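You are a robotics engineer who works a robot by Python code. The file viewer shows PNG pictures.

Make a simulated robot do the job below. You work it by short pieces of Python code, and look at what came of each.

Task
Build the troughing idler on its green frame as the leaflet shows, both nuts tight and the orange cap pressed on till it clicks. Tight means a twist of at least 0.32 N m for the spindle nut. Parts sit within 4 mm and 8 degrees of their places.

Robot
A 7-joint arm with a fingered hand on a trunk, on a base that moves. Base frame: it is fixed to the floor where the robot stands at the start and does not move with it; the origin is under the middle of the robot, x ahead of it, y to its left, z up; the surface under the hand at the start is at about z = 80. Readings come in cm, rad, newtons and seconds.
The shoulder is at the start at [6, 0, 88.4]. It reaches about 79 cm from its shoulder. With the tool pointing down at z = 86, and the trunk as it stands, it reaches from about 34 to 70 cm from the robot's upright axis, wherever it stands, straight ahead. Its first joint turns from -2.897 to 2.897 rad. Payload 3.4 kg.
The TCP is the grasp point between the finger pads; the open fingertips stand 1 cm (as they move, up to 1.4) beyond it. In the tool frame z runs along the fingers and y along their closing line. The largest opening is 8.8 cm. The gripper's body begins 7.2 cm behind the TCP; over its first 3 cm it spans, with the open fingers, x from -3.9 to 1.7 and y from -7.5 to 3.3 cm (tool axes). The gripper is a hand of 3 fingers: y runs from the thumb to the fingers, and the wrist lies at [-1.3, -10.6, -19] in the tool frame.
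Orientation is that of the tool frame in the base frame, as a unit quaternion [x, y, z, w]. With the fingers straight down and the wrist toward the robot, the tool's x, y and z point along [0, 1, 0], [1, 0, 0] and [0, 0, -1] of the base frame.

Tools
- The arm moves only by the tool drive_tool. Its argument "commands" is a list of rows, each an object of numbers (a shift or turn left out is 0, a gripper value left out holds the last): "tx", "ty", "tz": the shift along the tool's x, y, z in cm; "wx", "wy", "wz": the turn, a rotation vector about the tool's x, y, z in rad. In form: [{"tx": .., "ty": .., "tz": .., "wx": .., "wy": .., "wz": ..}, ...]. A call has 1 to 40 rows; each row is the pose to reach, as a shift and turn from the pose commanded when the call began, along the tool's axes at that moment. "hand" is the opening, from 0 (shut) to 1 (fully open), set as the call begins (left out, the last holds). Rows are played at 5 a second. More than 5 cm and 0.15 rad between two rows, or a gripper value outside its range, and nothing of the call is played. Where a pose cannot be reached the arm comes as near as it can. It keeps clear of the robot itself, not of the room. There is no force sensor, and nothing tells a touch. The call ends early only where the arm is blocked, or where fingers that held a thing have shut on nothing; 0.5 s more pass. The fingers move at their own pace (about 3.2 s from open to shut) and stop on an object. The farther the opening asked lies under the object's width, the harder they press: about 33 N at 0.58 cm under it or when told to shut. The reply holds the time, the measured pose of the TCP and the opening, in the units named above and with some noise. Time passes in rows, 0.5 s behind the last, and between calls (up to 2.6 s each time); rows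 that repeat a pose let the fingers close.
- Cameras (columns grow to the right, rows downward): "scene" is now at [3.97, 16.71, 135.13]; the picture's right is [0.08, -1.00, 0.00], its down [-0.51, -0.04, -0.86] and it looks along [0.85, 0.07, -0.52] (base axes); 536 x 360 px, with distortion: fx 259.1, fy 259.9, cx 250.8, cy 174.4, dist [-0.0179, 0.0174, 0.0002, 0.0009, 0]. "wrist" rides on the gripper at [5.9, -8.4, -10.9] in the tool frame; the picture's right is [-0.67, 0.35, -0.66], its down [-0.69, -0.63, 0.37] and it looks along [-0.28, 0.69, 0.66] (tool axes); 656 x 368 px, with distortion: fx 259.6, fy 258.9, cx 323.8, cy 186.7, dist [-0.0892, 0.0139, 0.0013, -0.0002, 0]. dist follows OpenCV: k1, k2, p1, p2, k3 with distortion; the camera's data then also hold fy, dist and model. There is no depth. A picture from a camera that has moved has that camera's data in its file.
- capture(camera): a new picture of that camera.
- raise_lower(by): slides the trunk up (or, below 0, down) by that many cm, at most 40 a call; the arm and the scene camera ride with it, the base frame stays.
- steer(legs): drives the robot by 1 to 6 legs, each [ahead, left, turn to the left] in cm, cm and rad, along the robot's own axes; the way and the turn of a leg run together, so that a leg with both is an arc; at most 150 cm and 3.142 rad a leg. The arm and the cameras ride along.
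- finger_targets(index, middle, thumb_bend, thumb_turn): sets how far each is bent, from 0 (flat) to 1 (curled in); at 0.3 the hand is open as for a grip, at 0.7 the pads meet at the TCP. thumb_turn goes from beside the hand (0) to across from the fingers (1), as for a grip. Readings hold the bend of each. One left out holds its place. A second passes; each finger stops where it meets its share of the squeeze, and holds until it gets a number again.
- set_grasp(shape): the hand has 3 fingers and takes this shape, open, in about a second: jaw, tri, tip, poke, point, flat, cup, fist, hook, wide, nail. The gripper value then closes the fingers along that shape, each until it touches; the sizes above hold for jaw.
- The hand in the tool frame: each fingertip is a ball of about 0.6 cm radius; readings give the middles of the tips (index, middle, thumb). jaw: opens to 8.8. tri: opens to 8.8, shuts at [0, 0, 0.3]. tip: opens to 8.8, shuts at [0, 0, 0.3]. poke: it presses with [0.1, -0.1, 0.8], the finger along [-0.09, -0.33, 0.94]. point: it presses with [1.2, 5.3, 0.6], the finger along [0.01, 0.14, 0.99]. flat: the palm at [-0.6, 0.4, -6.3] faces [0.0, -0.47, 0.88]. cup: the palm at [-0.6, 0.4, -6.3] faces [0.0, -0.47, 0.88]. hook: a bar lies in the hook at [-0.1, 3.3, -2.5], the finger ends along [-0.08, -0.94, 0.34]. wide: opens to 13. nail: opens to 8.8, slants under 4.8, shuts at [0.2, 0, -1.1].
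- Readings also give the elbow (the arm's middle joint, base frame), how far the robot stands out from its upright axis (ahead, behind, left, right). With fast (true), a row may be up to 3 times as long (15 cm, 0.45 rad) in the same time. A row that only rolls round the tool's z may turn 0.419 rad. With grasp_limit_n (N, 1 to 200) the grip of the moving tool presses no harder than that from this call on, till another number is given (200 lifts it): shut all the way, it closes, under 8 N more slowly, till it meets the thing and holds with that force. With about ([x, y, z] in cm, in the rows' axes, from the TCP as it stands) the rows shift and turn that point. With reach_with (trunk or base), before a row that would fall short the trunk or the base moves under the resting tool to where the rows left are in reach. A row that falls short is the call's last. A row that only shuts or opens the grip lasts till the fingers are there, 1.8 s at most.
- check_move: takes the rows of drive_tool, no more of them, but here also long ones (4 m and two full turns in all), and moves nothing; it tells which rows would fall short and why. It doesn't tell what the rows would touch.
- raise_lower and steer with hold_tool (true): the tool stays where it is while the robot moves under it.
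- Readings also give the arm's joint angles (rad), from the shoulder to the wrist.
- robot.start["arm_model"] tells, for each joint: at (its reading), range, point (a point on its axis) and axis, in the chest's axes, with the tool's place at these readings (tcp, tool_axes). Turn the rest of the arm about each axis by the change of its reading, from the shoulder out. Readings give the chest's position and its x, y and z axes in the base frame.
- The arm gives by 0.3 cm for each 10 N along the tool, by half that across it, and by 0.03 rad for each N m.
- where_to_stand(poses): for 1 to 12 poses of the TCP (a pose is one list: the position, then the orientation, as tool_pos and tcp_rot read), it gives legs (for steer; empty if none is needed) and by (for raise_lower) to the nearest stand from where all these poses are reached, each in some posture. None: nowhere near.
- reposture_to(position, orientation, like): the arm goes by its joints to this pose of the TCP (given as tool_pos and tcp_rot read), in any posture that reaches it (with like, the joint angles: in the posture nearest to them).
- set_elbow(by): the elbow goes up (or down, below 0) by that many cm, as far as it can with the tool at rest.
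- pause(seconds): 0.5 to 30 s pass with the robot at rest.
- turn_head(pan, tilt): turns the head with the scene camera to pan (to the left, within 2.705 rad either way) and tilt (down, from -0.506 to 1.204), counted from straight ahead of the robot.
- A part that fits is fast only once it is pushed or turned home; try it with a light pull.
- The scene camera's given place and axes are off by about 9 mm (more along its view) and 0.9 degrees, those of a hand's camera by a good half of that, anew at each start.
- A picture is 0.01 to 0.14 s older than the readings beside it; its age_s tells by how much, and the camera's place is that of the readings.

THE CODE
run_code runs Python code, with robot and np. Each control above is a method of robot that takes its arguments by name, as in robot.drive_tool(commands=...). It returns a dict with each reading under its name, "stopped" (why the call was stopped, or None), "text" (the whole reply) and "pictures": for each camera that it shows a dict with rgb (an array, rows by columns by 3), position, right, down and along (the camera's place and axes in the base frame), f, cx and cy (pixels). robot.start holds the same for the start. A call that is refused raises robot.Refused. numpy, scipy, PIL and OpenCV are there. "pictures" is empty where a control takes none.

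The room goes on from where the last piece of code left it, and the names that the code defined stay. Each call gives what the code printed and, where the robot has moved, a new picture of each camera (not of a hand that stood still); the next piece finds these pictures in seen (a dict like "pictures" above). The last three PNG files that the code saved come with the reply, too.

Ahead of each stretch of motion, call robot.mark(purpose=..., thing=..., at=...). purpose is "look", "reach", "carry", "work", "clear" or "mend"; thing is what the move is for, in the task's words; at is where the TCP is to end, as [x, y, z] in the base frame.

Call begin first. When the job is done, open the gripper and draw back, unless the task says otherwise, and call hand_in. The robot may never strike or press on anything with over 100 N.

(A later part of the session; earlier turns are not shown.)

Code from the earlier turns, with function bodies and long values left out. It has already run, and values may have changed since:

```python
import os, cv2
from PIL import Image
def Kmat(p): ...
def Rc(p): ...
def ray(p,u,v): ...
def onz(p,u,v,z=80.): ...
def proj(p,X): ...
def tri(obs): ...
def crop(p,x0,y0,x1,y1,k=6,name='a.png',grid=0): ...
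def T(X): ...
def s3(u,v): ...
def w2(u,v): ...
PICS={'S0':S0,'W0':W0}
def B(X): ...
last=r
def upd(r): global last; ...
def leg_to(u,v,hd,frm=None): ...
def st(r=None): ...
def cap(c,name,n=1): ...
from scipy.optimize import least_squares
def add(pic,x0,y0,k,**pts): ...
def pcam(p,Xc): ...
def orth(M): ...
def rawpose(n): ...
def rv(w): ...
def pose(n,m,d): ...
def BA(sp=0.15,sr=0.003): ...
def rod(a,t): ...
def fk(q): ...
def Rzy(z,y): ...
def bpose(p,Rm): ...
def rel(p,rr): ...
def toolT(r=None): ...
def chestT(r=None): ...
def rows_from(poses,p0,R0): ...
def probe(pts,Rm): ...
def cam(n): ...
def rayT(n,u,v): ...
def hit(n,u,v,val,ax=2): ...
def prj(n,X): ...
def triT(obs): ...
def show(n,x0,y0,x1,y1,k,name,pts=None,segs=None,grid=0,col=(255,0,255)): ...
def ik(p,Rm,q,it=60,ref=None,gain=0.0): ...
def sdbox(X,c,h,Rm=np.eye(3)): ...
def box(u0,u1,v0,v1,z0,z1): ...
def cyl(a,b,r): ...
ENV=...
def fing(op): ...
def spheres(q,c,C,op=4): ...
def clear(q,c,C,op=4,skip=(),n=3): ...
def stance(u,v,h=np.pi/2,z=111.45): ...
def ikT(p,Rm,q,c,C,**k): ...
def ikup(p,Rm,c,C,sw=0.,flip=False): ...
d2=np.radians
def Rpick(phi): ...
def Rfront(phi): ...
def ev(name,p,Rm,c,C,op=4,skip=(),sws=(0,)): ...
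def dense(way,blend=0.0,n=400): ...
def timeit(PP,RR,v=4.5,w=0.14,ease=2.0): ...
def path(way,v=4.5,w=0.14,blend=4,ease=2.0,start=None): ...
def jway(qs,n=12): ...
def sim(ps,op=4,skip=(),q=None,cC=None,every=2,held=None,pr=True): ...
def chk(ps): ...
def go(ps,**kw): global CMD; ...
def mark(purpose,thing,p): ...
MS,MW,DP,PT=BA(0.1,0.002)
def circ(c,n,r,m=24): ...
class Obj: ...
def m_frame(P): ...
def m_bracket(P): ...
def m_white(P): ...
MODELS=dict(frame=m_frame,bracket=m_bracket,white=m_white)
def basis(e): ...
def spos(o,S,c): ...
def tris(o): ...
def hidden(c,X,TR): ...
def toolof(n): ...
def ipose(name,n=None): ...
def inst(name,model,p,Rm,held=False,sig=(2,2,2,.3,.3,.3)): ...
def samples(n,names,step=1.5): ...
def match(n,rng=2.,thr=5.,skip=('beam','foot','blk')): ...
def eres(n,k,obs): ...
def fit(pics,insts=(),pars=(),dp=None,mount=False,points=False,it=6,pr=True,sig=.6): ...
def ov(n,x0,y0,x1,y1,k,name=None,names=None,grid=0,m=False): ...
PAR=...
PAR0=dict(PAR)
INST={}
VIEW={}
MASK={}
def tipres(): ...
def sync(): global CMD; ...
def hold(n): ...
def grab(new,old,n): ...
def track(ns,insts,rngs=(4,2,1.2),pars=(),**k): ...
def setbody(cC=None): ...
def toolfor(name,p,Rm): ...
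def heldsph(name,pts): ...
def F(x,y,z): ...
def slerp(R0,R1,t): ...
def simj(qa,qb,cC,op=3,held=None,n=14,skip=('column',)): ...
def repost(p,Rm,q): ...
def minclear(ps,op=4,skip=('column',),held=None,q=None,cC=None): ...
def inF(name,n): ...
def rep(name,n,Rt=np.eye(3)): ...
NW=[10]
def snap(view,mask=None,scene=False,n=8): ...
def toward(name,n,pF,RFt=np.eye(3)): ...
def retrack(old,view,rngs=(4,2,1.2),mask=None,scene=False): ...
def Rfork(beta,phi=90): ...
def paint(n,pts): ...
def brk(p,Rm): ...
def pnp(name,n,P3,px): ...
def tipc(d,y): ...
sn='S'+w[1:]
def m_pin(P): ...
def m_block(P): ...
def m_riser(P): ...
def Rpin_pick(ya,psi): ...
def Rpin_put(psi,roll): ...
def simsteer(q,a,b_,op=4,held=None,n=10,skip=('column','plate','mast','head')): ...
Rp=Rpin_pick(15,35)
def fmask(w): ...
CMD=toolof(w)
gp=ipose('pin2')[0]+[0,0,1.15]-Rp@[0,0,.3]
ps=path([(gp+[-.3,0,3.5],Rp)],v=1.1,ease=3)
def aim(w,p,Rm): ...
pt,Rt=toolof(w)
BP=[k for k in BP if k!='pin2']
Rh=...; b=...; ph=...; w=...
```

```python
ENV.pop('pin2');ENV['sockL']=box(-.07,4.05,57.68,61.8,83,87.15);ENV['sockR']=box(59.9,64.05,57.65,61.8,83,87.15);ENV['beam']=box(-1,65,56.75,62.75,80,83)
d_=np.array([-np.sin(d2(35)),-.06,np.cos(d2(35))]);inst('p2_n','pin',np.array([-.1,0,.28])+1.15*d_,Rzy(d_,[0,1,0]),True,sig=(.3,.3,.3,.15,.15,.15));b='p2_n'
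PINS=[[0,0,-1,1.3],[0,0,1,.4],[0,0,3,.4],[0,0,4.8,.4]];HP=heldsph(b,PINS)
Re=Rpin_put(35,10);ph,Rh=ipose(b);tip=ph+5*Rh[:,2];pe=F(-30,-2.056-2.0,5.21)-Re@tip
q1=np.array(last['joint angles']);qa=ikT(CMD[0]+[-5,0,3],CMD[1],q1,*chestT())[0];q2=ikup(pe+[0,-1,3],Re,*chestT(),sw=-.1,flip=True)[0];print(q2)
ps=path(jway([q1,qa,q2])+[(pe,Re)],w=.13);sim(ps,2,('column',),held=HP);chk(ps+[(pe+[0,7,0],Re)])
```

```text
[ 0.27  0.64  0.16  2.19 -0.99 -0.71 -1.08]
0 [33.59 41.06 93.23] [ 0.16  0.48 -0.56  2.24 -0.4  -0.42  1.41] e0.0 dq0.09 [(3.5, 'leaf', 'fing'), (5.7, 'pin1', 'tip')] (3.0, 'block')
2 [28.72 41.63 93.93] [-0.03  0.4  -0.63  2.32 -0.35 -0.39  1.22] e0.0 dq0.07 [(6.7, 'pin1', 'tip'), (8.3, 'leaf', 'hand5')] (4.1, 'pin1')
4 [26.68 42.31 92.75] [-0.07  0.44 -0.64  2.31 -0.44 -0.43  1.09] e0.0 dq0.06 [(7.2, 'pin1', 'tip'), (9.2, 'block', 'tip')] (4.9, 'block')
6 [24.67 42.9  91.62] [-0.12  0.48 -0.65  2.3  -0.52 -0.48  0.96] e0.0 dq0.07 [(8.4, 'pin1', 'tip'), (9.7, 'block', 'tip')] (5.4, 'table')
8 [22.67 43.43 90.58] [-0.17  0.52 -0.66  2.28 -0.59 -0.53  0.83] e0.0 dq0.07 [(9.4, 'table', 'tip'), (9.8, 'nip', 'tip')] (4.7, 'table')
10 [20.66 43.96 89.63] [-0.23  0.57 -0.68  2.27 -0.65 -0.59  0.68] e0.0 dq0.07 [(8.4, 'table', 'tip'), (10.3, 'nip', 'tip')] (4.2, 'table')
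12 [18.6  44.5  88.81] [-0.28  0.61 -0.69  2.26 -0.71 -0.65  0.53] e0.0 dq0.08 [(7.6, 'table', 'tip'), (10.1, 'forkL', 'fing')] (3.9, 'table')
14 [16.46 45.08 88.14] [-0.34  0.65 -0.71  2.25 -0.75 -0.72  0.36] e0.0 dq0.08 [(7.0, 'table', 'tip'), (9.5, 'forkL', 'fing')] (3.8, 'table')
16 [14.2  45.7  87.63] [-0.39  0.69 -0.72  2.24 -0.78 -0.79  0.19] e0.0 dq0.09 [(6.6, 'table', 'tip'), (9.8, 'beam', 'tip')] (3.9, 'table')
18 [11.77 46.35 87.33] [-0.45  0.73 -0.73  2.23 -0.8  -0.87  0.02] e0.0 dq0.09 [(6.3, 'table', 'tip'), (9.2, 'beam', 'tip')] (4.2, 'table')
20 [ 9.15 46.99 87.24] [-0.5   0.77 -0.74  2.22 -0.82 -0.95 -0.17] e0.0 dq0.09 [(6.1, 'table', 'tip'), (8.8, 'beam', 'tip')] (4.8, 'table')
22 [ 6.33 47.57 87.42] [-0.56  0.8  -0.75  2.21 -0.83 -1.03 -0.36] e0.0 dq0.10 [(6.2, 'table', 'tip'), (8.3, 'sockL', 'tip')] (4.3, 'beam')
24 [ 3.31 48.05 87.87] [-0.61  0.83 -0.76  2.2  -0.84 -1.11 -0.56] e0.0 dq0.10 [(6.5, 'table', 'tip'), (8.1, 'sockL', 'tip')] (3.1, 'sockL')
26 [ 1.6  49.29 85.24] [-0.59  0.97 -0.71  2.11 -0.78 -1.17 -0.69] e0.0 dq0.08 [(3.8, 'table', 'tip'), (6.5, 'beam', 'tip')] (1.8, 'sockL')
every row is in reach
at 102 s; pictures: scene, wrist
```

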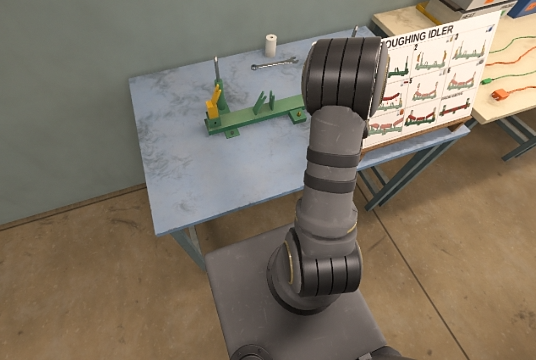

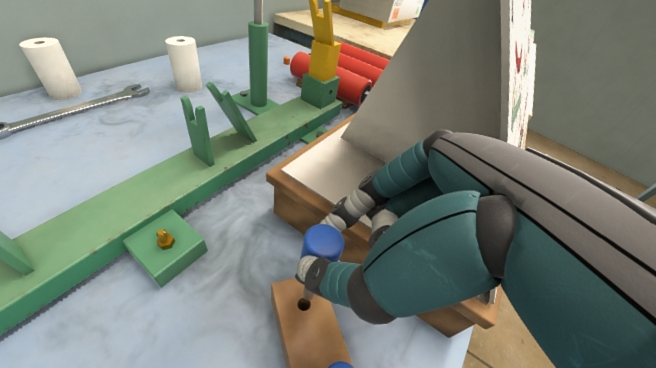

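```python
go(path([(CMD[0]+[-6,0,4],CMD[1])],v=3.5))
q2=ikup(pe+[0,-1,4],Re,*chestT(),sw=-.15,flip=True)[0];simj(np.array(last['joint angles']),q2,chestT(),2,held=HP,n=6)
repost(pe+[0,-1,4],Re,q2)
go(path([(pe,Re)],v=2))
b,w=retrack(b,['frame','yL'],(3,2),scene=True);sn='S'+w[1:]
crop(PICS[w],240,190,400,350,6,'a.png',10);crop(PICS[sn],185,95,265,165,12,'b.png',10);
```

```text
!! ["joints allow a turn about the tool's z of: [3.316, -5.934]"]
stop None | tcpT [29.2  41.   96.04] open 1.57 | robotT [ 6.01 -3.76] 1.577 chest z 111.3 | q [-0.056, 0.309, -0.658, 2.347, -0.213, -0.314, 1.253] t 103.7
  err [-0.21  0.02  0.11] deg [-0.19 -0.05  0.19] elbow [  8.01  13.05 135.41] tips [[0.01, 1.28, 0.3], [-0.74, -0.19, -4.96], [0.01, -1.31, 0.17]]
0.00 [29.25 40.99 96.13] z [-0.15  0.55 -0.82] y [ 0.96  0.27 -0.  ] [(7.5, 'leaf', 'fing'), (7.9, 'pin1', 'tip')] (4.6, 'pin1')
0.17 [25.16 42.39 93.44] z [-0.11  0.32 -0.94] y [0.72 0.68 0.14] [(8.5, 'pin1', 'tip'), (10.6, 'block', 'tip')] (5.9, 'pin1')
0.33 [21.19 43.43 91.05] z [ 0.04  0.18 -0.98] y [0.28 0.94 0.18] [(9.8, 'table', 'tip'), (10.9, 'nip', 'tip')] (5.5, 'table')
0.50 [17.12 44.52 89.2 ] z [ 0.21  0.19 -0.96] y [-0.22  0.96  0.15] [(8.1, 'table', 'tip'), (10.0, 'forkL', 'fing')] (4.7, 'table')
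0.67 [12.63 45.81 88.12] z [ 0.31  0.35 -0.88] y [-0.66  0.75  0.07] [(7.1, 'table', 'tip'), (10.0, 'beam', 'tip')] (4.8, 'table')
0.83 [ 7.45 47.17 88.04] z [ 0.28  0.59 -0.76] y [-0.92  0.39 -0.03] [(6.8, 'table', 'tip'), (8.8, 'sockL', 'tip')] (5.0, 'beam')
1.00 [ 1.58 48.27 89.22] z [ 0.1   0.82 -0.57] y [-0.98 -0.   -0.17] [(7.7, 'table', 'tip'), (8.3, 'sockL', 'tip')] (3.4, 'sockL')
Traceback (most recent call last):
  File "code78", line 4, in <module>
    repost(pe+[0,-1,4],Re,q2)
    ~~~~~~^^^^^^^^^^^^^^^^^^^
  File "code36", line 4, in repost
    b=bpose(p,Rm);upd(robot.reposture_to(position=b[:3],orientation=b[3:],like=[float(a) for a in q]));st();sync()
                      ~~~~~~~~~~~~~~~~~~^^^^^^^^^^^^^^^^^^^^^^^^^^^^^^^^^^^^^^^^^^^^^^^^^^^^^^^^^^^^^
Refused: it found no way there; nothing moved
at 104 s; pictures: scene, wrist
```

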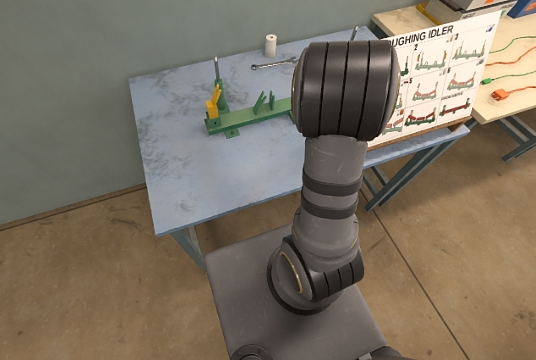

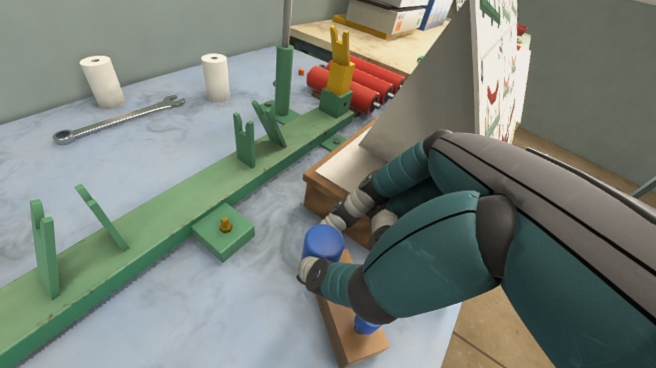

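```python
q1=np.array(last['joint angles']);res=[]
for d5,d6 in ((0,0),(.4,0),(.7,0),(-.4,0),(-.8,0),(0,.25),(0,-.25),(.5,.25),(-.5,.25)):
    qm=(q1+q2)/2;qm[4]+=d5;qm[6]-=d5;qm[5]+=d6;qm[1]-=.08
    pp=path(jway([q1,qm,q2])+[(pe,Re)],w=.13,blend=5);m=minclear(pp[:-1],2,held=HP);res.append((m,pp));print(d5,d6,len(pp),m)
pp=path([(pe+[0,-1,4],Re),(pe,Re)],w=.13);m=minclear(pp[:-1],2,held=HP);res.append((m,pp));print('straight',len(pp),m)
```

```text
0 0 27 {'arm': (5.9, 'table', 'tip', 25), 'held': (2.3, 'sockL', 25), 'e': np.float64(0.0), 'dq': np.float64(0.11), 'q': array([-0.57,  0.85, -0.69,  2.16, -0.84, -1.12, -0.7 ])}
0.4 0 27 {'arm': (5.9, 'table', 'tip', 25), 'held': (2.3, 'sockL', 25), 'e': np.float64(0.01), 'dq': np.float64(0.09), 'q': array([-0.7 ,  0.95, -0.83,  2.16, -0.79, -1.21, -0.61])}
0.7 0 27 {'arm': (5.9, 'table', 'tip', 25), 'held': (2.3, 'sockL', 25), 'e': np.float64(0.01), 'dq': np.float64(0.09), 'q': array([-0.78,  1.02, -0.91,  2.16, -0.75, -1.27, -0.54])}
-0.4 0 27 {'arm': (5.9, 'table', 'tip', 25), 'held': (2.3, 'sockL', 25), 'e': np.float64(0.0), 'dq': np.float64(0.13), 'q': array([-0.42,  0.77, -0.54,  2.16, -0.89, -1.04, -0.78])}
-0.8 0 28 {'arm': (5.9, 'table', 'tip', 26), 'held': (2.3, 'sockL', 26), 'e': np.float64(0.0), 'dq': np.float64(0.15), 'q': array([-0.25,  0.72, -0.36,  2.16, -0.92, -0.95, -0.87])}
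0 0.25 27 {'arm': (5.9, 'table', 'tip', 25), 'held': (2.3, 'sockL', 25), 'e': np.float64(0.0), 'dq': np.float64(0.12), 'q': array([-0.53,  0.82, -0.65,  2.16, -0.86, -1.1 , -0.72])}
0 -0.25 26 {'arm': (5.9, 'table', 'tip', 24), 'held': (2.3, 'sockL', 24), 'e': np.float64(0.0), 'dq': np.float64(0.11), 'q': array([-0.6 ,  0.87, -0.72,  2.16, -0.84, -1.14, -0.68])}
0.5 0.25 28 {'arm': (5.9, 'table', 'tip', 26), 'held': (2.3, 'sockL', 26), 'e': np.float64(0.01), 'dq': np.float64(0.09), 'q': array([-0.66,  0.92, -0.79,  2.16, -0.81, -1.19, -0.64])}
-0.5 0.25 28 {'arm': (5.9, 'table', 'tip', 26), 'held': (2.3, 'sockL', 26), 'e': np.float64(0.0), 'dq': np.float64(0.14), 'q': array([-0.35,  0.75, -0.47,  2.16, -0.91, -1.  , -0.82])}
straight 26 {'arm': (5.9, 'table', 'tip', 24), 'held': (2.3, 'sockL', 24), 'e': np.float64(0.0), 'dq': np.float64(0.1), 'q': array([-0.88,  1.16, -1.02,  2.16, -0.67, -1.37, -0.43])}
at 104 s; pictures: none, as the robot has not moved
```

```python
ps=res[4][1];chk(ps);go(ps)
w=snap([b,'frame','yL'],scene=True);sn='S'+w[1:];VIEW[w]=['frame','yL'];track([w],[]);VIEW[w]=[b,'frame','yL']
a=crop(PICS[w],260,205,380,345,7,None,10);Image.fromarray(np.hstack([a,ov(w,260,205,380,345,7)])).save('a.png');crop(PICS[sn],185,95,265,165,12,'b.png',10);
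```

```text
every row is in reach
!! ["joints allow a turn about the tool's z of: [6.283, -3.316]"]
stop None | tcpT [ 1.52 49.14 85.39] open 1.52 | robotT [ 6.01 -3.76] 1.577 chest z 111.19 | q [-0.248, 0.799, -0.363, 2.115, -0.888, -0.977, -0.887] t 110.2
  err [-0.08 -0.15  0.15] deg [-0.17  0.08  0.12] elbow [  2.3   23.36 127.06] tips [[0.01, 1.28, 0.3], [-0.74, -0.19, -4.96], [0.01, -1.31, 0.17]]
W36/frame n241 0.10; W36/yL n43 0.24;
at 110 s; pictures: scene, wrist, a.png, b.png
```

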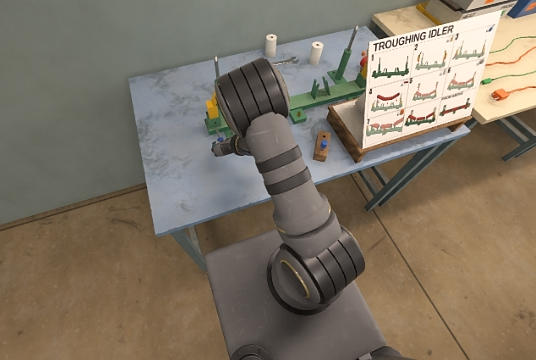

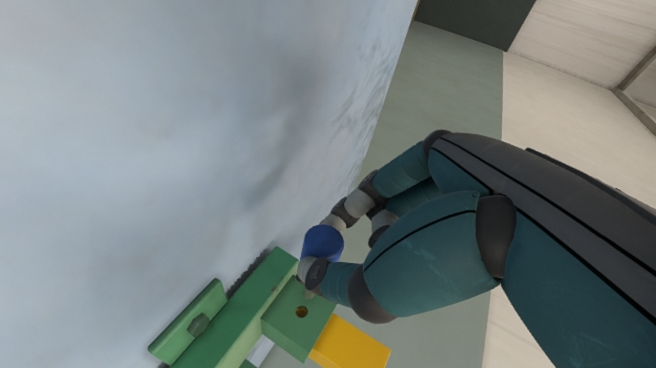

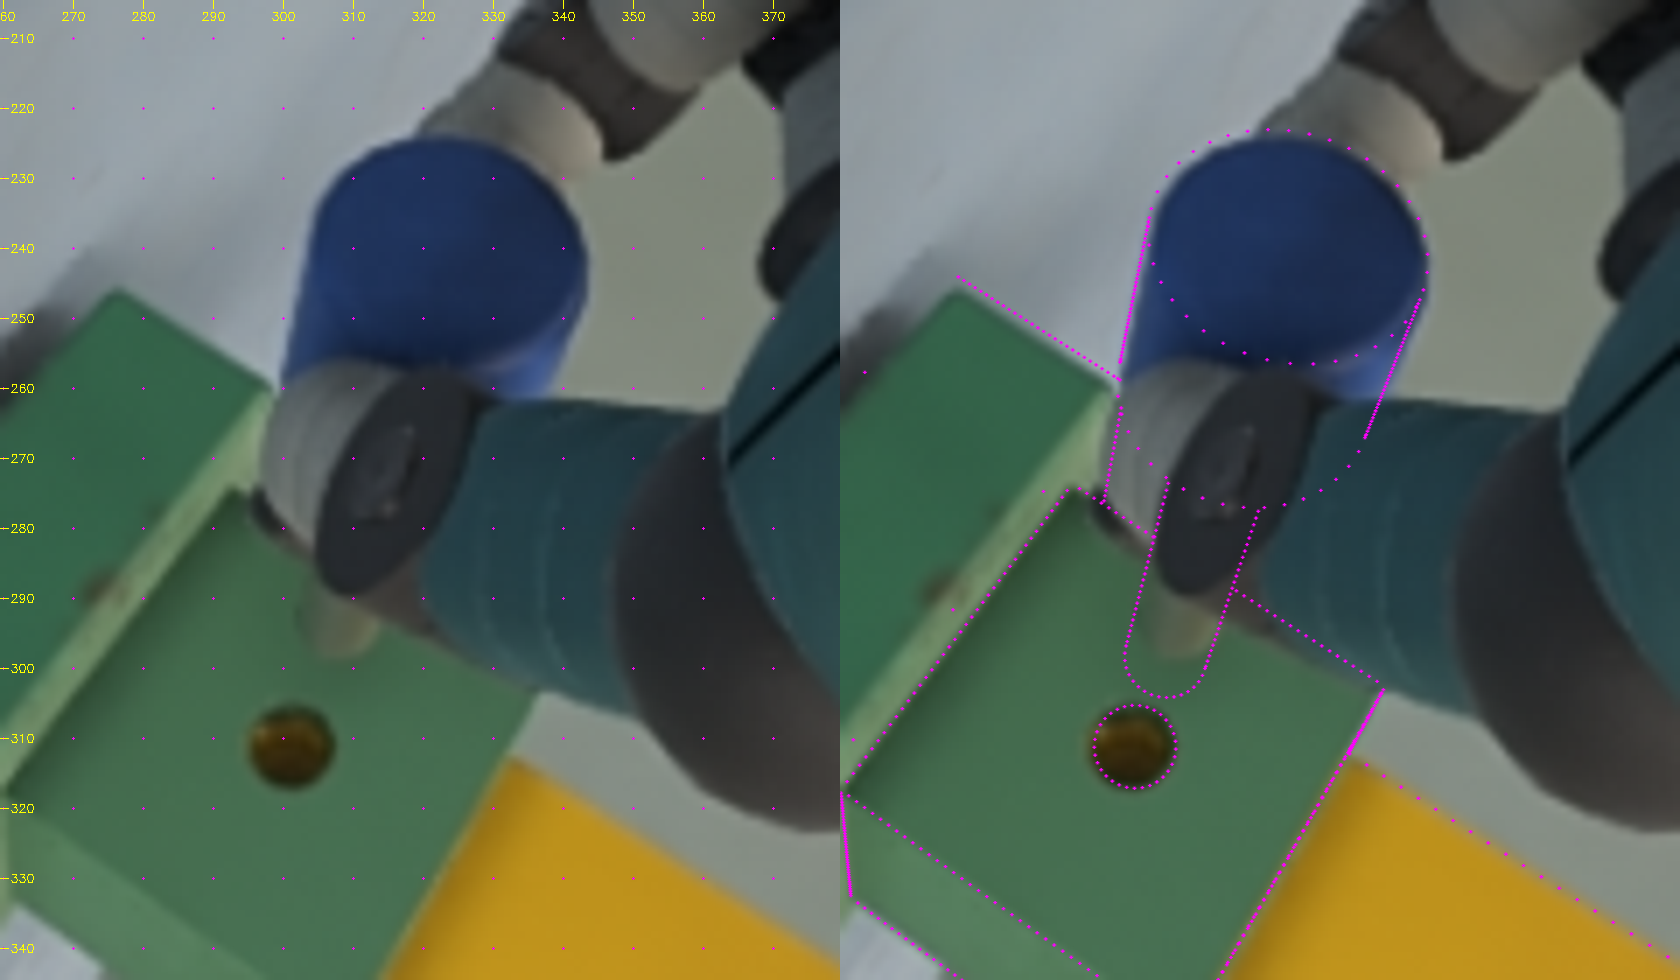

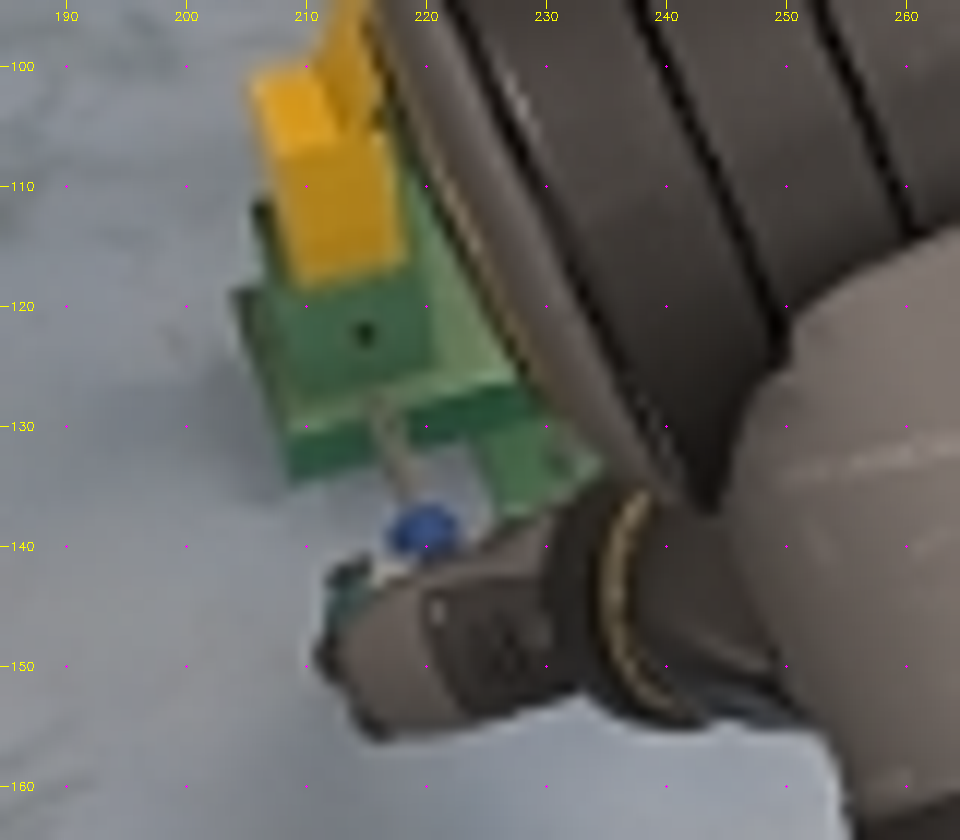

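```python
VIEW[sn]=['frame','yL','yR','wh1','wh2','block','pin1'];MASK[sn]=[[(214,60),(270,55),(365,280),(280,280),(235,134),(222,115),(214,96)],[(209,142),(222,141),(236,133),(260,160),(209,160)],[(370,25),(510,0),(480,130),(360,165),(322,115),(360,95)]]
track([sn],[]);VIEW[sn].append(b)
def m_pin(P):
    o=Obj();o.cyl((0,0,-P['k_L']+P['k_b']),(0,0,-P['k_b']),P['k_r'],'knob',ends=(1,1));o.cyl((0,0,0),(0,0,P['p_L']),P['p_r'],'ax',ends=(0,1));return o.done()
MODELS['pin']=m_pin;PAR['k_b']=PAR0['k_b']=.03;PAR['k_L']=PAR0['k_L']=2.0
def f(x):
    INST[b]['x'][:]=x[:6];PAR['p_L']=x[6];p,Rm=ipose(b,w);t=p+Rm[:,2]*x[6];k=p-Rm[:,2]*2
    return np.r_[prj(w,t)-[307.5,293.7],prj(sn,t)-[215.6,128.2],prj(w,k)-[324,240.5],x[:3]/.15,x[3:6]/.3]
o=least_squares(f,np.r_[np.zeros(6),4.9]);print(f(o.x).round(2),o.x)
track([w,sn],[b],(2,1.5,1.2),pars=['p_L','p_r'])
def reppin(b,w):
    p,Rm=inF(b,w);ph,Rh=ipose(b);print('shoulder',p,'tip',p+Rm[:,2]*PAR['p_L'],'axis',Rm[:,2].round(3),'| in hand',ph-1.15*Rh[:,2],Rh[:,2])
reppin(b,w)
Image.fromarray(np.hstack([ov(w,280,215,360,325,8,m=True),ov(sn,200,110,240,154,20,m=True)])).save('a.png')
```

```text
S36/frame n100 0.11; S36/yL n12 0.21; S36/yR n5 0.22; S36/wh1 n37 0.19; S36/wh2 n34 0.11; S36/block n34 0.16; S36/pin1 n17 0.46;
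[-0.02 -0.02  0.1  -0.07 -0.04 -0.   -0.12  0.08 -0.11 -0.16  0.04 -0.11] [-0.02  0.01 -0.02 -0.05  0.01 -0.03  4.8 ]
W36/p2_n n42 0.09; W36/frame n241 0.10; W36/yL n43 0.23; S36/frame n97 0.11; S36/yL n12 0.18; S36/yR n5 0.21; S36/wh1 n37 0.19; S36/wh2 n34 0.12; S36/block n34 0.17; S36/pin1 n16 0.41; S36/p2_n n12 0.41;
p2_n [-0.82  0.01  1.3 ] rot [-2.77  1.02 -1.83] sd [0.03 0.04 0.06 4.93 0.49 7.1 ]
p_L 4.812(0.27), p_r 0.379(0.05)
shoulder [-30.42  -9.2    5.17] tip [-30.43  -4.39   5.09] axis [-0.    1.   -0.02] | in hand [-0.18  0.01  0.34] [-0.56 -0.    0.83]
at 110 s; pictures: a.png
```

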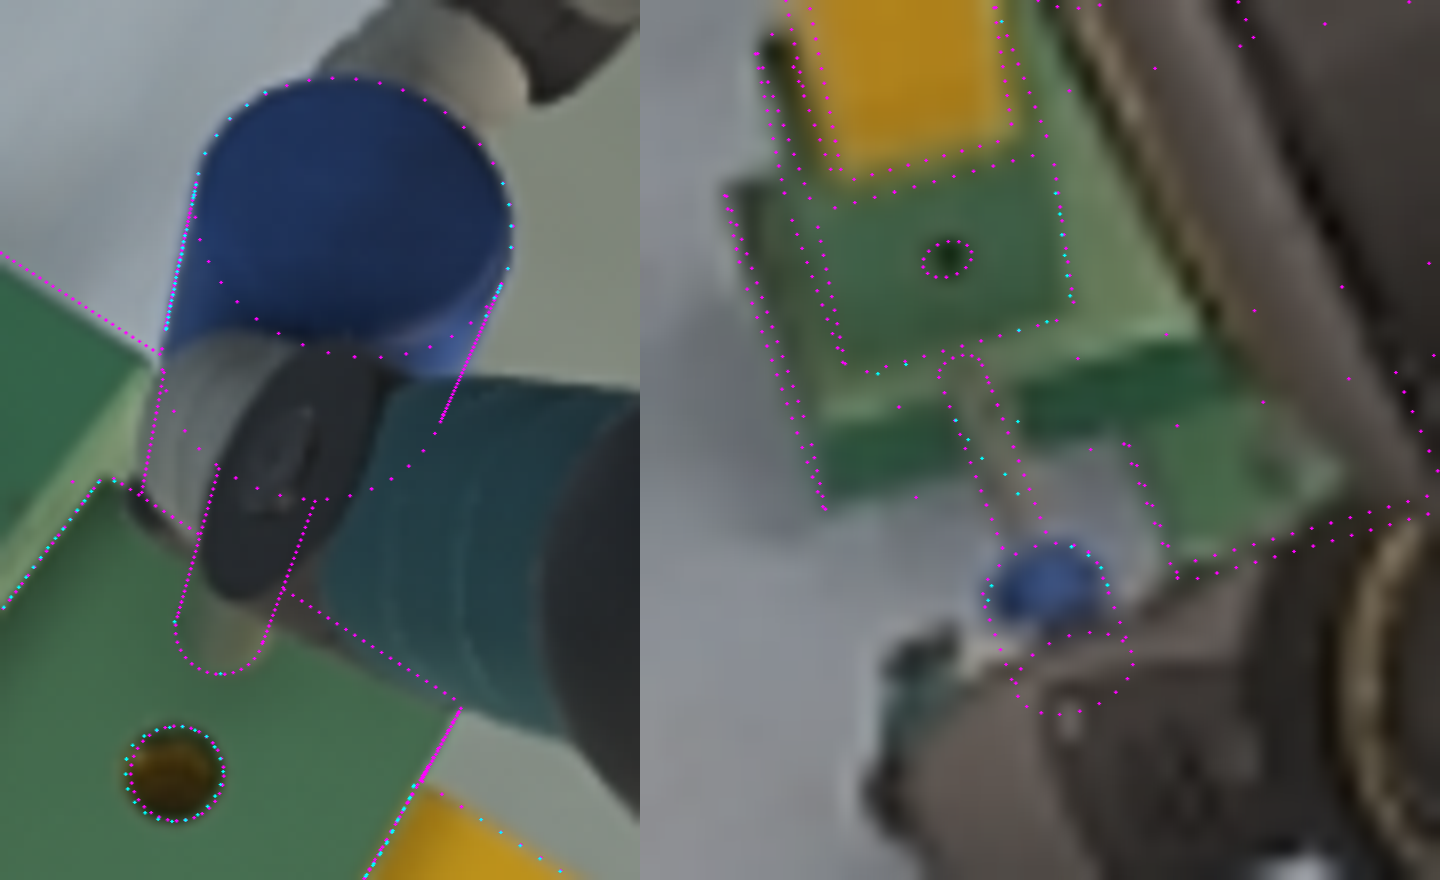

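```python
def pinto(b,w,tipF,axis=(0,1,0)):
    p,Rm=ipose(b,w);pf,Rf=ipose('frame');d=Rm[:,2];t=p+d*PAR['p_L'];a=Rf@np.array(axis,float);a/=np.linalg.norm(a);cr=np.cross(d,a);D=rv(cr/max(np.linalg.norm(cr),1e-9)*np.arctan2(np.linalg.norm(cr),d@a))
    return pf+Rf@np.array(tipF,float)+D@(CMD[0]-t),D@CMD[1]
def track(ns,insts,rngs=(4,2,1.2),pars=(),thr=5.,**k):
    for rng in rngs:
        for n in ns: match(n,rng,thr)
        fit(ns,insts,pars,pr=rng==rngs[-1],**k)
HZ=PAR['hole_z'];HX=PAR['sock_x']
go(path([pinto(b,w,[-HX,-2.4,HZ])],v=.7))
old=b;b='p2_37';inst(b,'pin',*ipose(old),True,sig=(.03,.03,.03,.03,.03,.03));osn=sn
w=snap([b,'frame','yL'],scene=True,n=16);sn='S'+w[1:];VIEW[sn]=VIEW[osn][:-1]+[b];MASK[sn]=[MASK[osn][0],[(208,138),(222,137),(236,128),(260,160),(209,160)],MASK[osn][2]]
MASK[w]=[[(294,275),(300,258),(312,254),(365,260),(400,345),(335,306),(305,291)],[(316,224),(350,190),(424,133),(440,200),(370,258),(346,236),(335,227)]]
track([w,sn],[b],(3,1.5,1.2),thr=2.5);reppin(b,w)
Image.fromarray(np.hstack([crop(PICS[w],280,270,330,325,16,None),ov(w,280,270,330,325,16,m=True)])).save('a.png');ov(sn,200,110,240,154,20,'b.png',m=True);
```

```text
!! ["joints allow a turn about the tool's z of: [6.283, -3.316]"]
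stop None | tcpT [ 1.79 51.19 85.48] open 1.52 | robotT [ 6.01 -3.76] 1.577 chest z 111.19 | q [-0.232, 0.833, -0.36, 2.039, -0.904, -0.967, -0.857] t 111.4
  err [-0.24 -0.09  0.23] deg [-0.18  0.1   0.24] elbow [  2.74  23.95 126.41] tips [[0.01, 1.28, 0.3], [-0.74, -0.19, -4.96], [0.01, -1.31, 0.17]]
W37/p2_37 n52 0.08; W37/frame n244 0.11; W37/yL n30 0.65; S37/frame n97 0.12; S37/yL n12 0.14; S37/yR n5 0.20; S37/wh1 n37 0.20; S37/wh2 n35 0.13; S37/block n35 0.20; S37/pin1 n16 0.44; S37/p2_37 n9 0.74;
p2_37 [-0.82  0.01  1.29] rot [-0.06 -0.22 -0.04] sd [0.01 0.02 0.02 0.99 0.22 1.43]
shoulder [-30.17  -7.17   5.28] tip [-30.18  -2.36   5.29] axis [-0.  1.  0.] | in hand [-0.18  0.01  0.34] [-0.56 -0.    0.83]
at 111 s; pictures: scene, wrist, a.png, b.png
```

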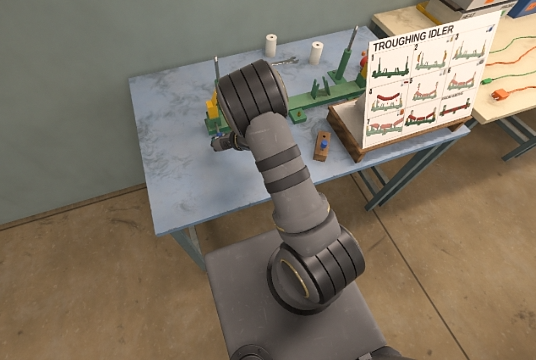

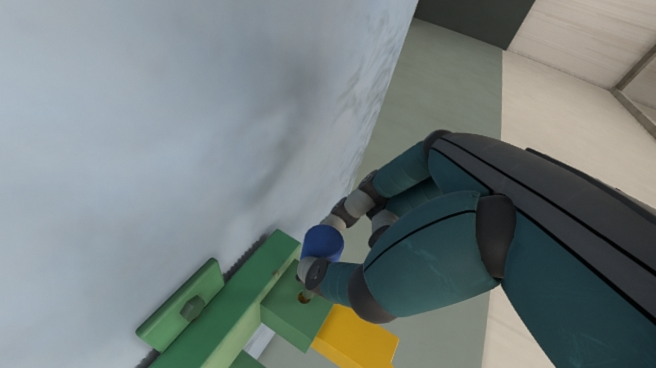

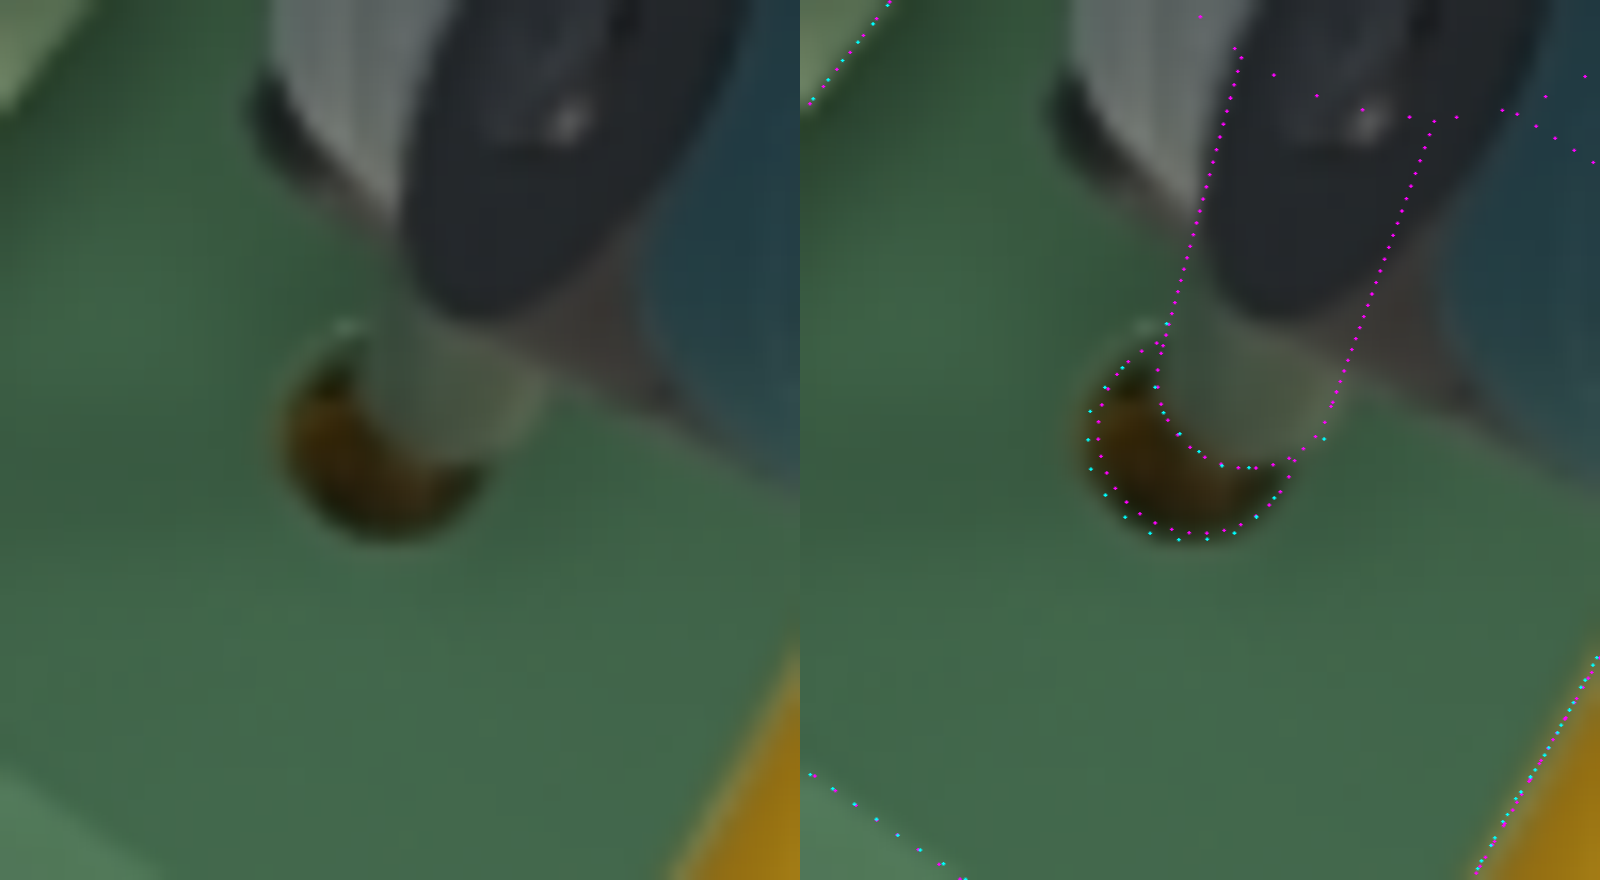

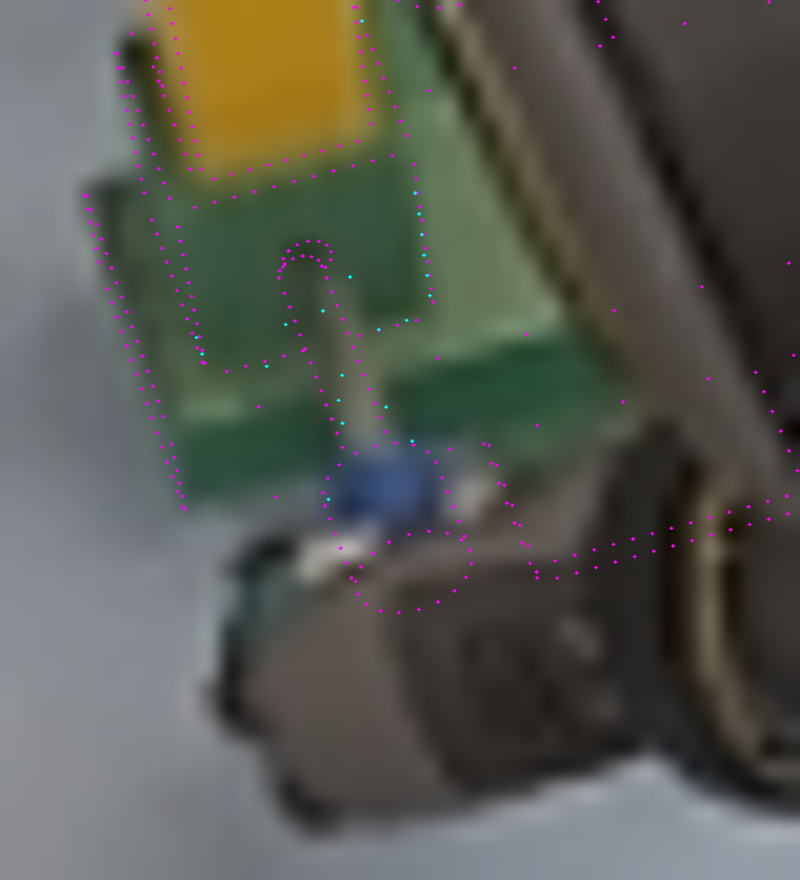

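```python
PAR['hole_r']=.45;PM=MASK[w]
def pinlook(view=('frame','yL'),box_=(280,270,330,325),sig=(.03,.03,.03,.03,.03,.03),k=16):
    global b,w
    old=b;b=old.split('_')[0]+'_%d'%(NW[0]+1);inst(b,'pin',*ipose(old),True,sig=sig)
    w=snap([b]+list(view),PM,n=12);track([w],[b],(4,2,1.2),thr=2.5);reppin(b,w)
    Image.fromarray(np.hstack([crop(PICS[w],*box_,k,None),ov(w,*box_,k,m=True)])).save('a.png')
go([pinto(b,w,[-HX+.01,-2.3,HZ]),pinto(b,w,[-HX+.01,-2.12,HZ])]);pinlook()
```

```text
!! ["joints allow a turn about the tool's z of: [6.283, -3.316]"]
stop None | tcpT [ 2.03 51.36 85.24] open 1.52 | robotT [ 6.01 -3.76] 1.577 chest z 111.19 | q [-0.225, 0.843, -0.36, 2.023, -0.911, -0.969, -0.848] t 112.2
  err [-0.19 -0.16  0.06] deg [-0.08  0.15  0.33] elbow [  2.8   23.77 126.5 ] tips [[0.01, 1.28, 0.3], [-0.74, -0.19, -4.96], [0.01, -1.31, 0.17]]
W38/p2_38 n45 0.09; W38/frame n194 0.13; W38/yL n28 0.71;
p2_38 [-0.83 -0.    1.3 ] rot [ 0.9  -0.12  0.61] sd [0.01 0.02 0.02 0.99 0.21 1.43]
shoulder [-29.91  -6.86   5.15] tip [-29.83  -2.04   5.18] axis [0.02 1.   0.01] | in hand [-0.18  0.02  0.35] [-0.56 -0.02  0.83]
at 112 s; pictures: scene, wrist, a.png
```

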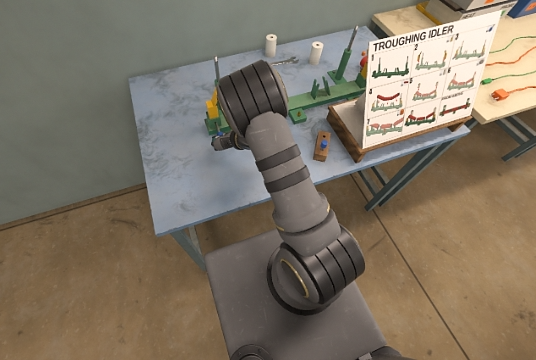

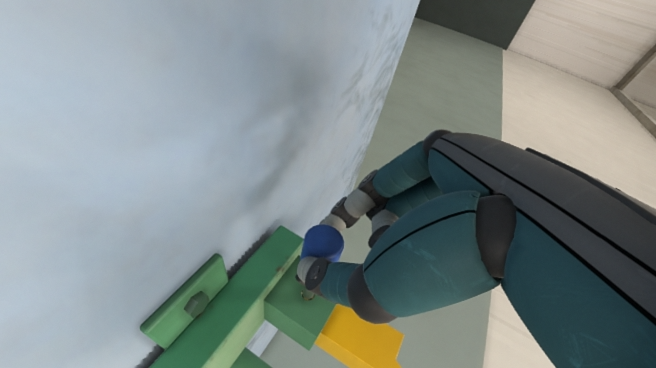

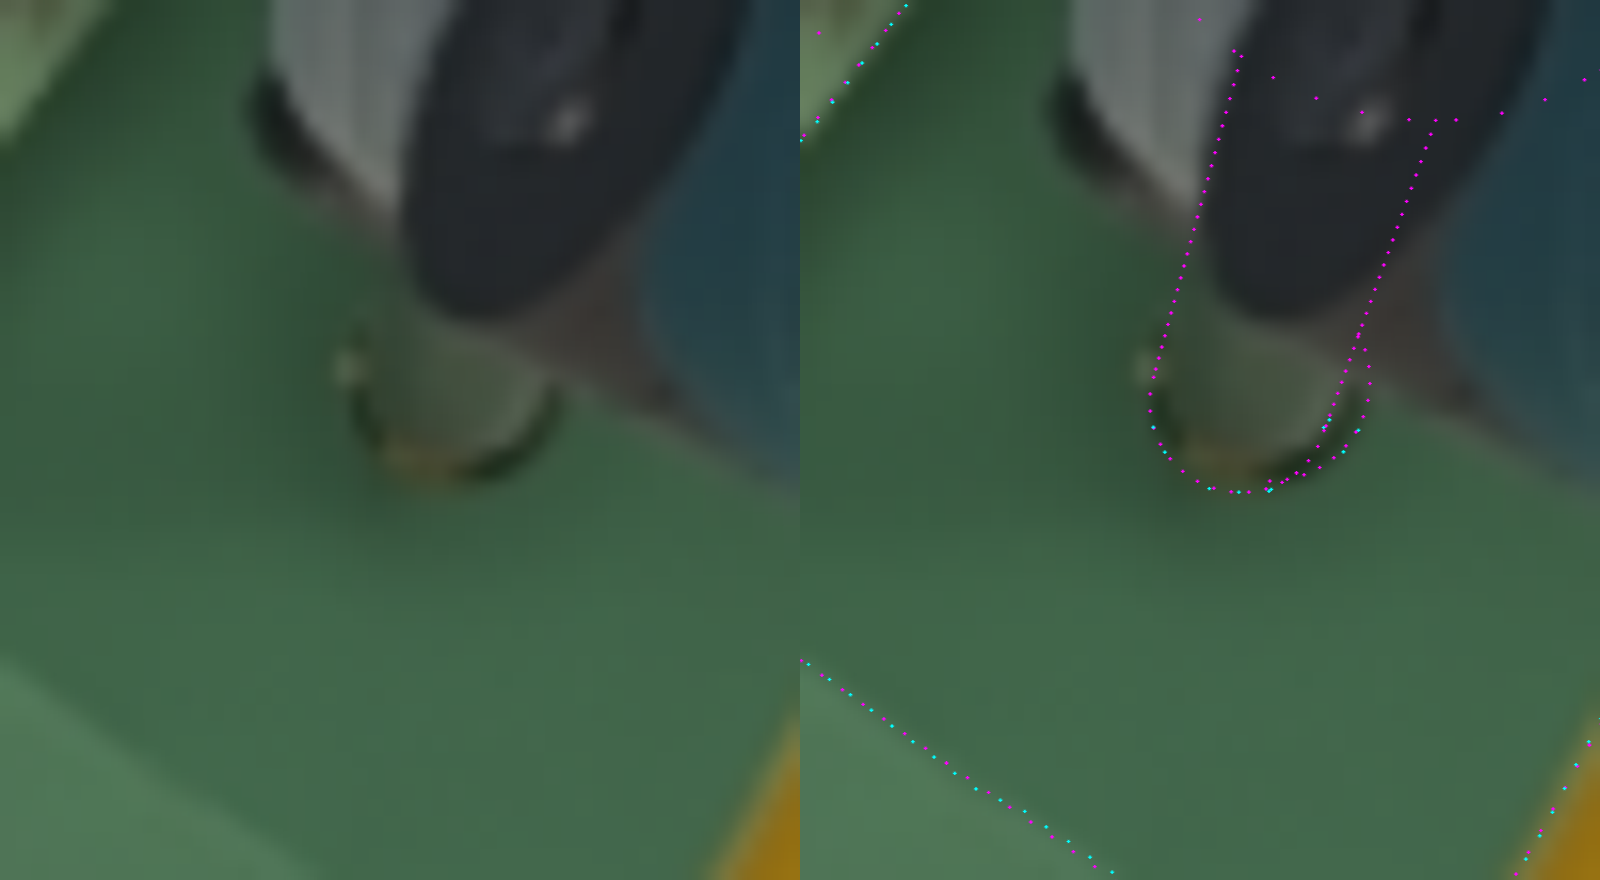

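```python
b='p2_37';VIEW[w]=[b,'frame','yL'];track([w],[],(1.5,1.));reppin(b,w)
mark('work','blue pin',CMD[0]+[0,4.8,0])
go(path([(CMD[0]+[-.02,1.2,0.02],CMD[1])],v=.25,ease=1));pinlook(box_=(270,215,360,315),k=9,sig=(.05,.05,.05,.03,.03,.03))
```

```text
W38/p2_37 n40 0.12; W38/frame n193 0.13; W38/yL n27 0.69;
shoulder [-29.92  -6.87   5.15] tip [-29.93  -2.05   5.15] axis [-0.  1. -0.] | in hand [-0.18  0.01  0.34] [-0.56 -0.    0.83]
!! ["joints allow a turn about the tool's z of: [6.283, -3.316]"]
stop None | tcpT [ 2.   52.7  85.35] open 1.52 | robotT [ 6.01 -3.76] 1.577 chest z 111.19 | q [-0.218, 0.859, -0.356, 1.972, -0.93, -0.948, -0.813] t 113.6
  err [-0.2  -0.01  0.15] deg [-0.15  0.01  0.37] elbow [  2.89  24.23 125.87] tips [[0.01, 1.28, 0.3], [-0.74, -0.19, -4.96], [0.01, -1.31, 0.17]]
W39/p2_39 n39 0.19; W39/frame n244 0.10; W39/yL n32 0.63;
p2_39 [-0.81  0.01  1.31] rot [0.06 1.33 0.04] sd [0.02 0.04 0.03 1.46 0.52 1.61]
shoulder [-29.91  -5.65   5.25] tip [-29.91  -0.84   5.14] axis [ 0.    1.   -0.02] | in hand [-0.18  0.01  0.34] [-0.54 -0.    0.84]
at 114 s; pictures: scene, wrist, a.png
```

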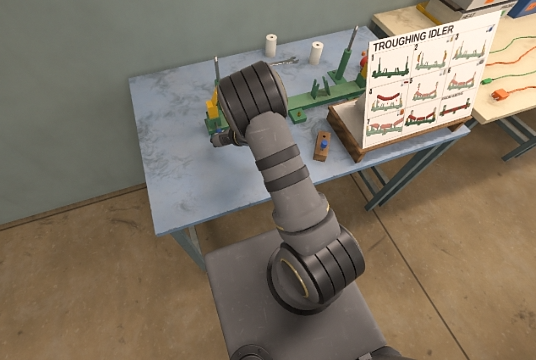

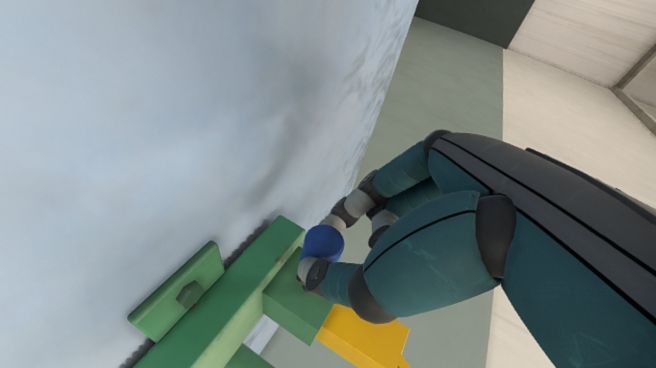

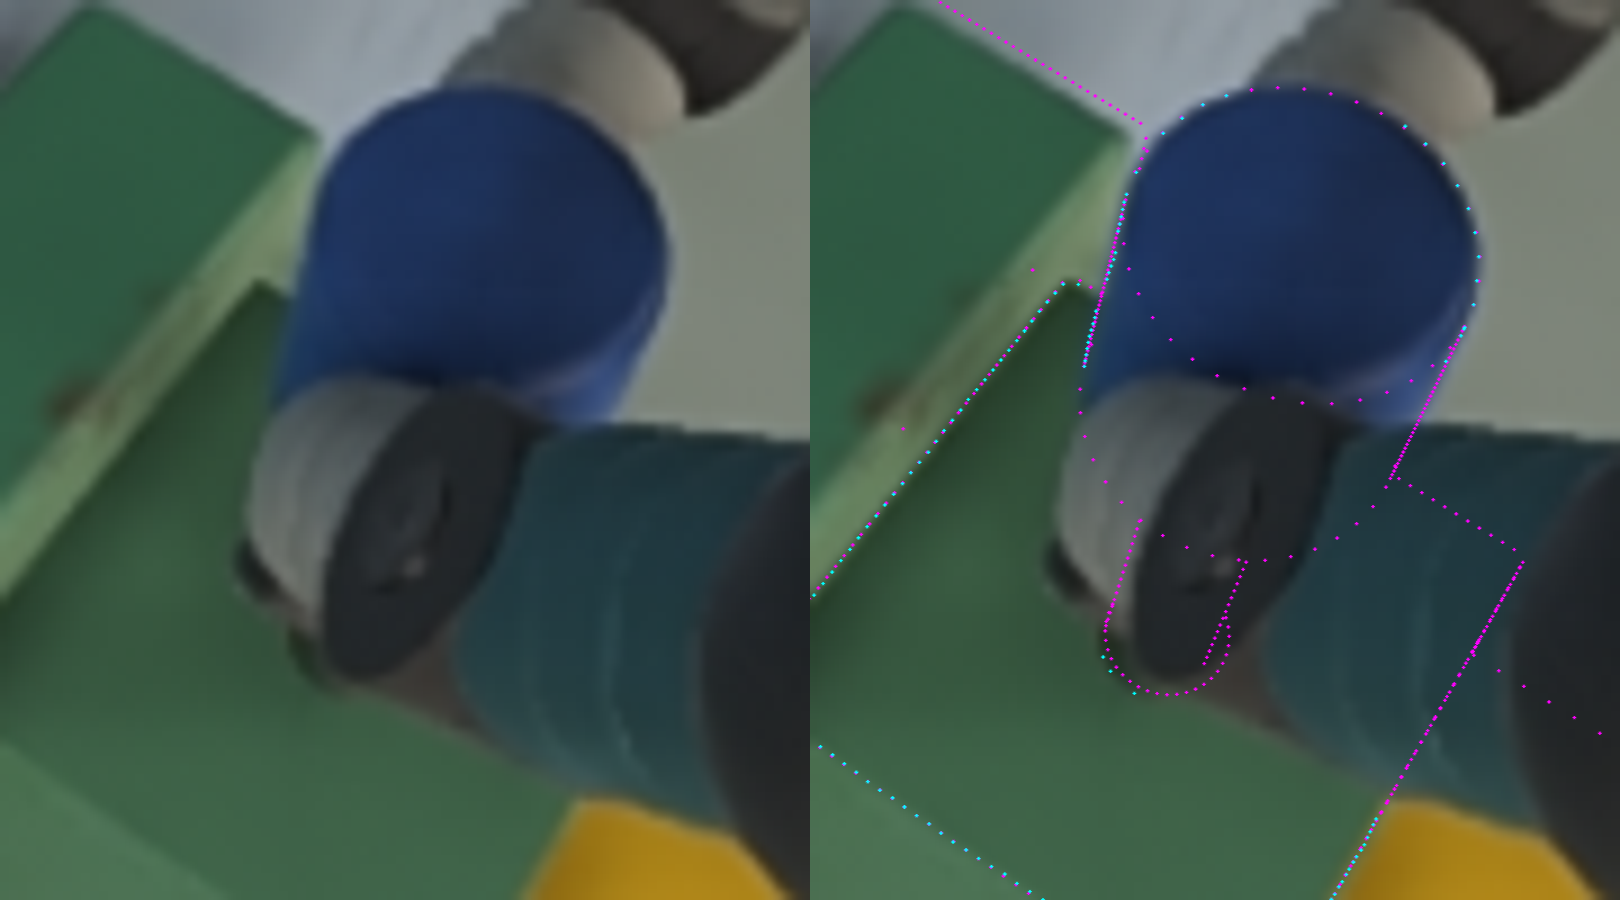

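```python
go(path([(CMD[0]+[-.04,3.9,-0.02],CMD[1])],v=.45,ease=1)+[(CMD[0]+[-.04,3.9,-0.02],CMD[1])]);pinlook(box_=(270,205,370,315),k=8,sig=(.2,.2,.2,.03,.03,.03))
```

```text
!! ["joints allow a turn about the tool's z of: [6.283, -3.316]"]
stop None | tcpT [ 1.94 56.43 85.28] open 1.52 | robotT [ 6.01 -3.76] 1.577 chest z 111.19 | q [-0.195, 0.93, -0.346, 1.798, -0.99, -0.894, -0.707] t 115.8
  err [-0.22 -0.19  0.1 ] deg [-0.11  0.1   0.42] elbow [  2.8   25.05 124.41] tips [[0.01, 1.28, 0.3], [-0.74, -0.19, -4.96], [0.01, -1.31, 0.17]]
W40/p2_40 n42 0.23; W40/frame n224 0.11; W40/yL n27 0.72;
p2_40 [-0.73 -0.15  1.03] rot [-0.94 -1.92 -0.61] sd [0.03 0.06 0.06 1.63 0.64 1.68]
shoulder [-29.8   -2.12   5.26] tip [-29.91   2.69   5.3 ] axis [-0.02  1.    0.01] | in hand [-0.08 -0.17  0.09] [-0.57  0.02  0.82]
at 116 s; pictures: scene, wrist, a.png
```

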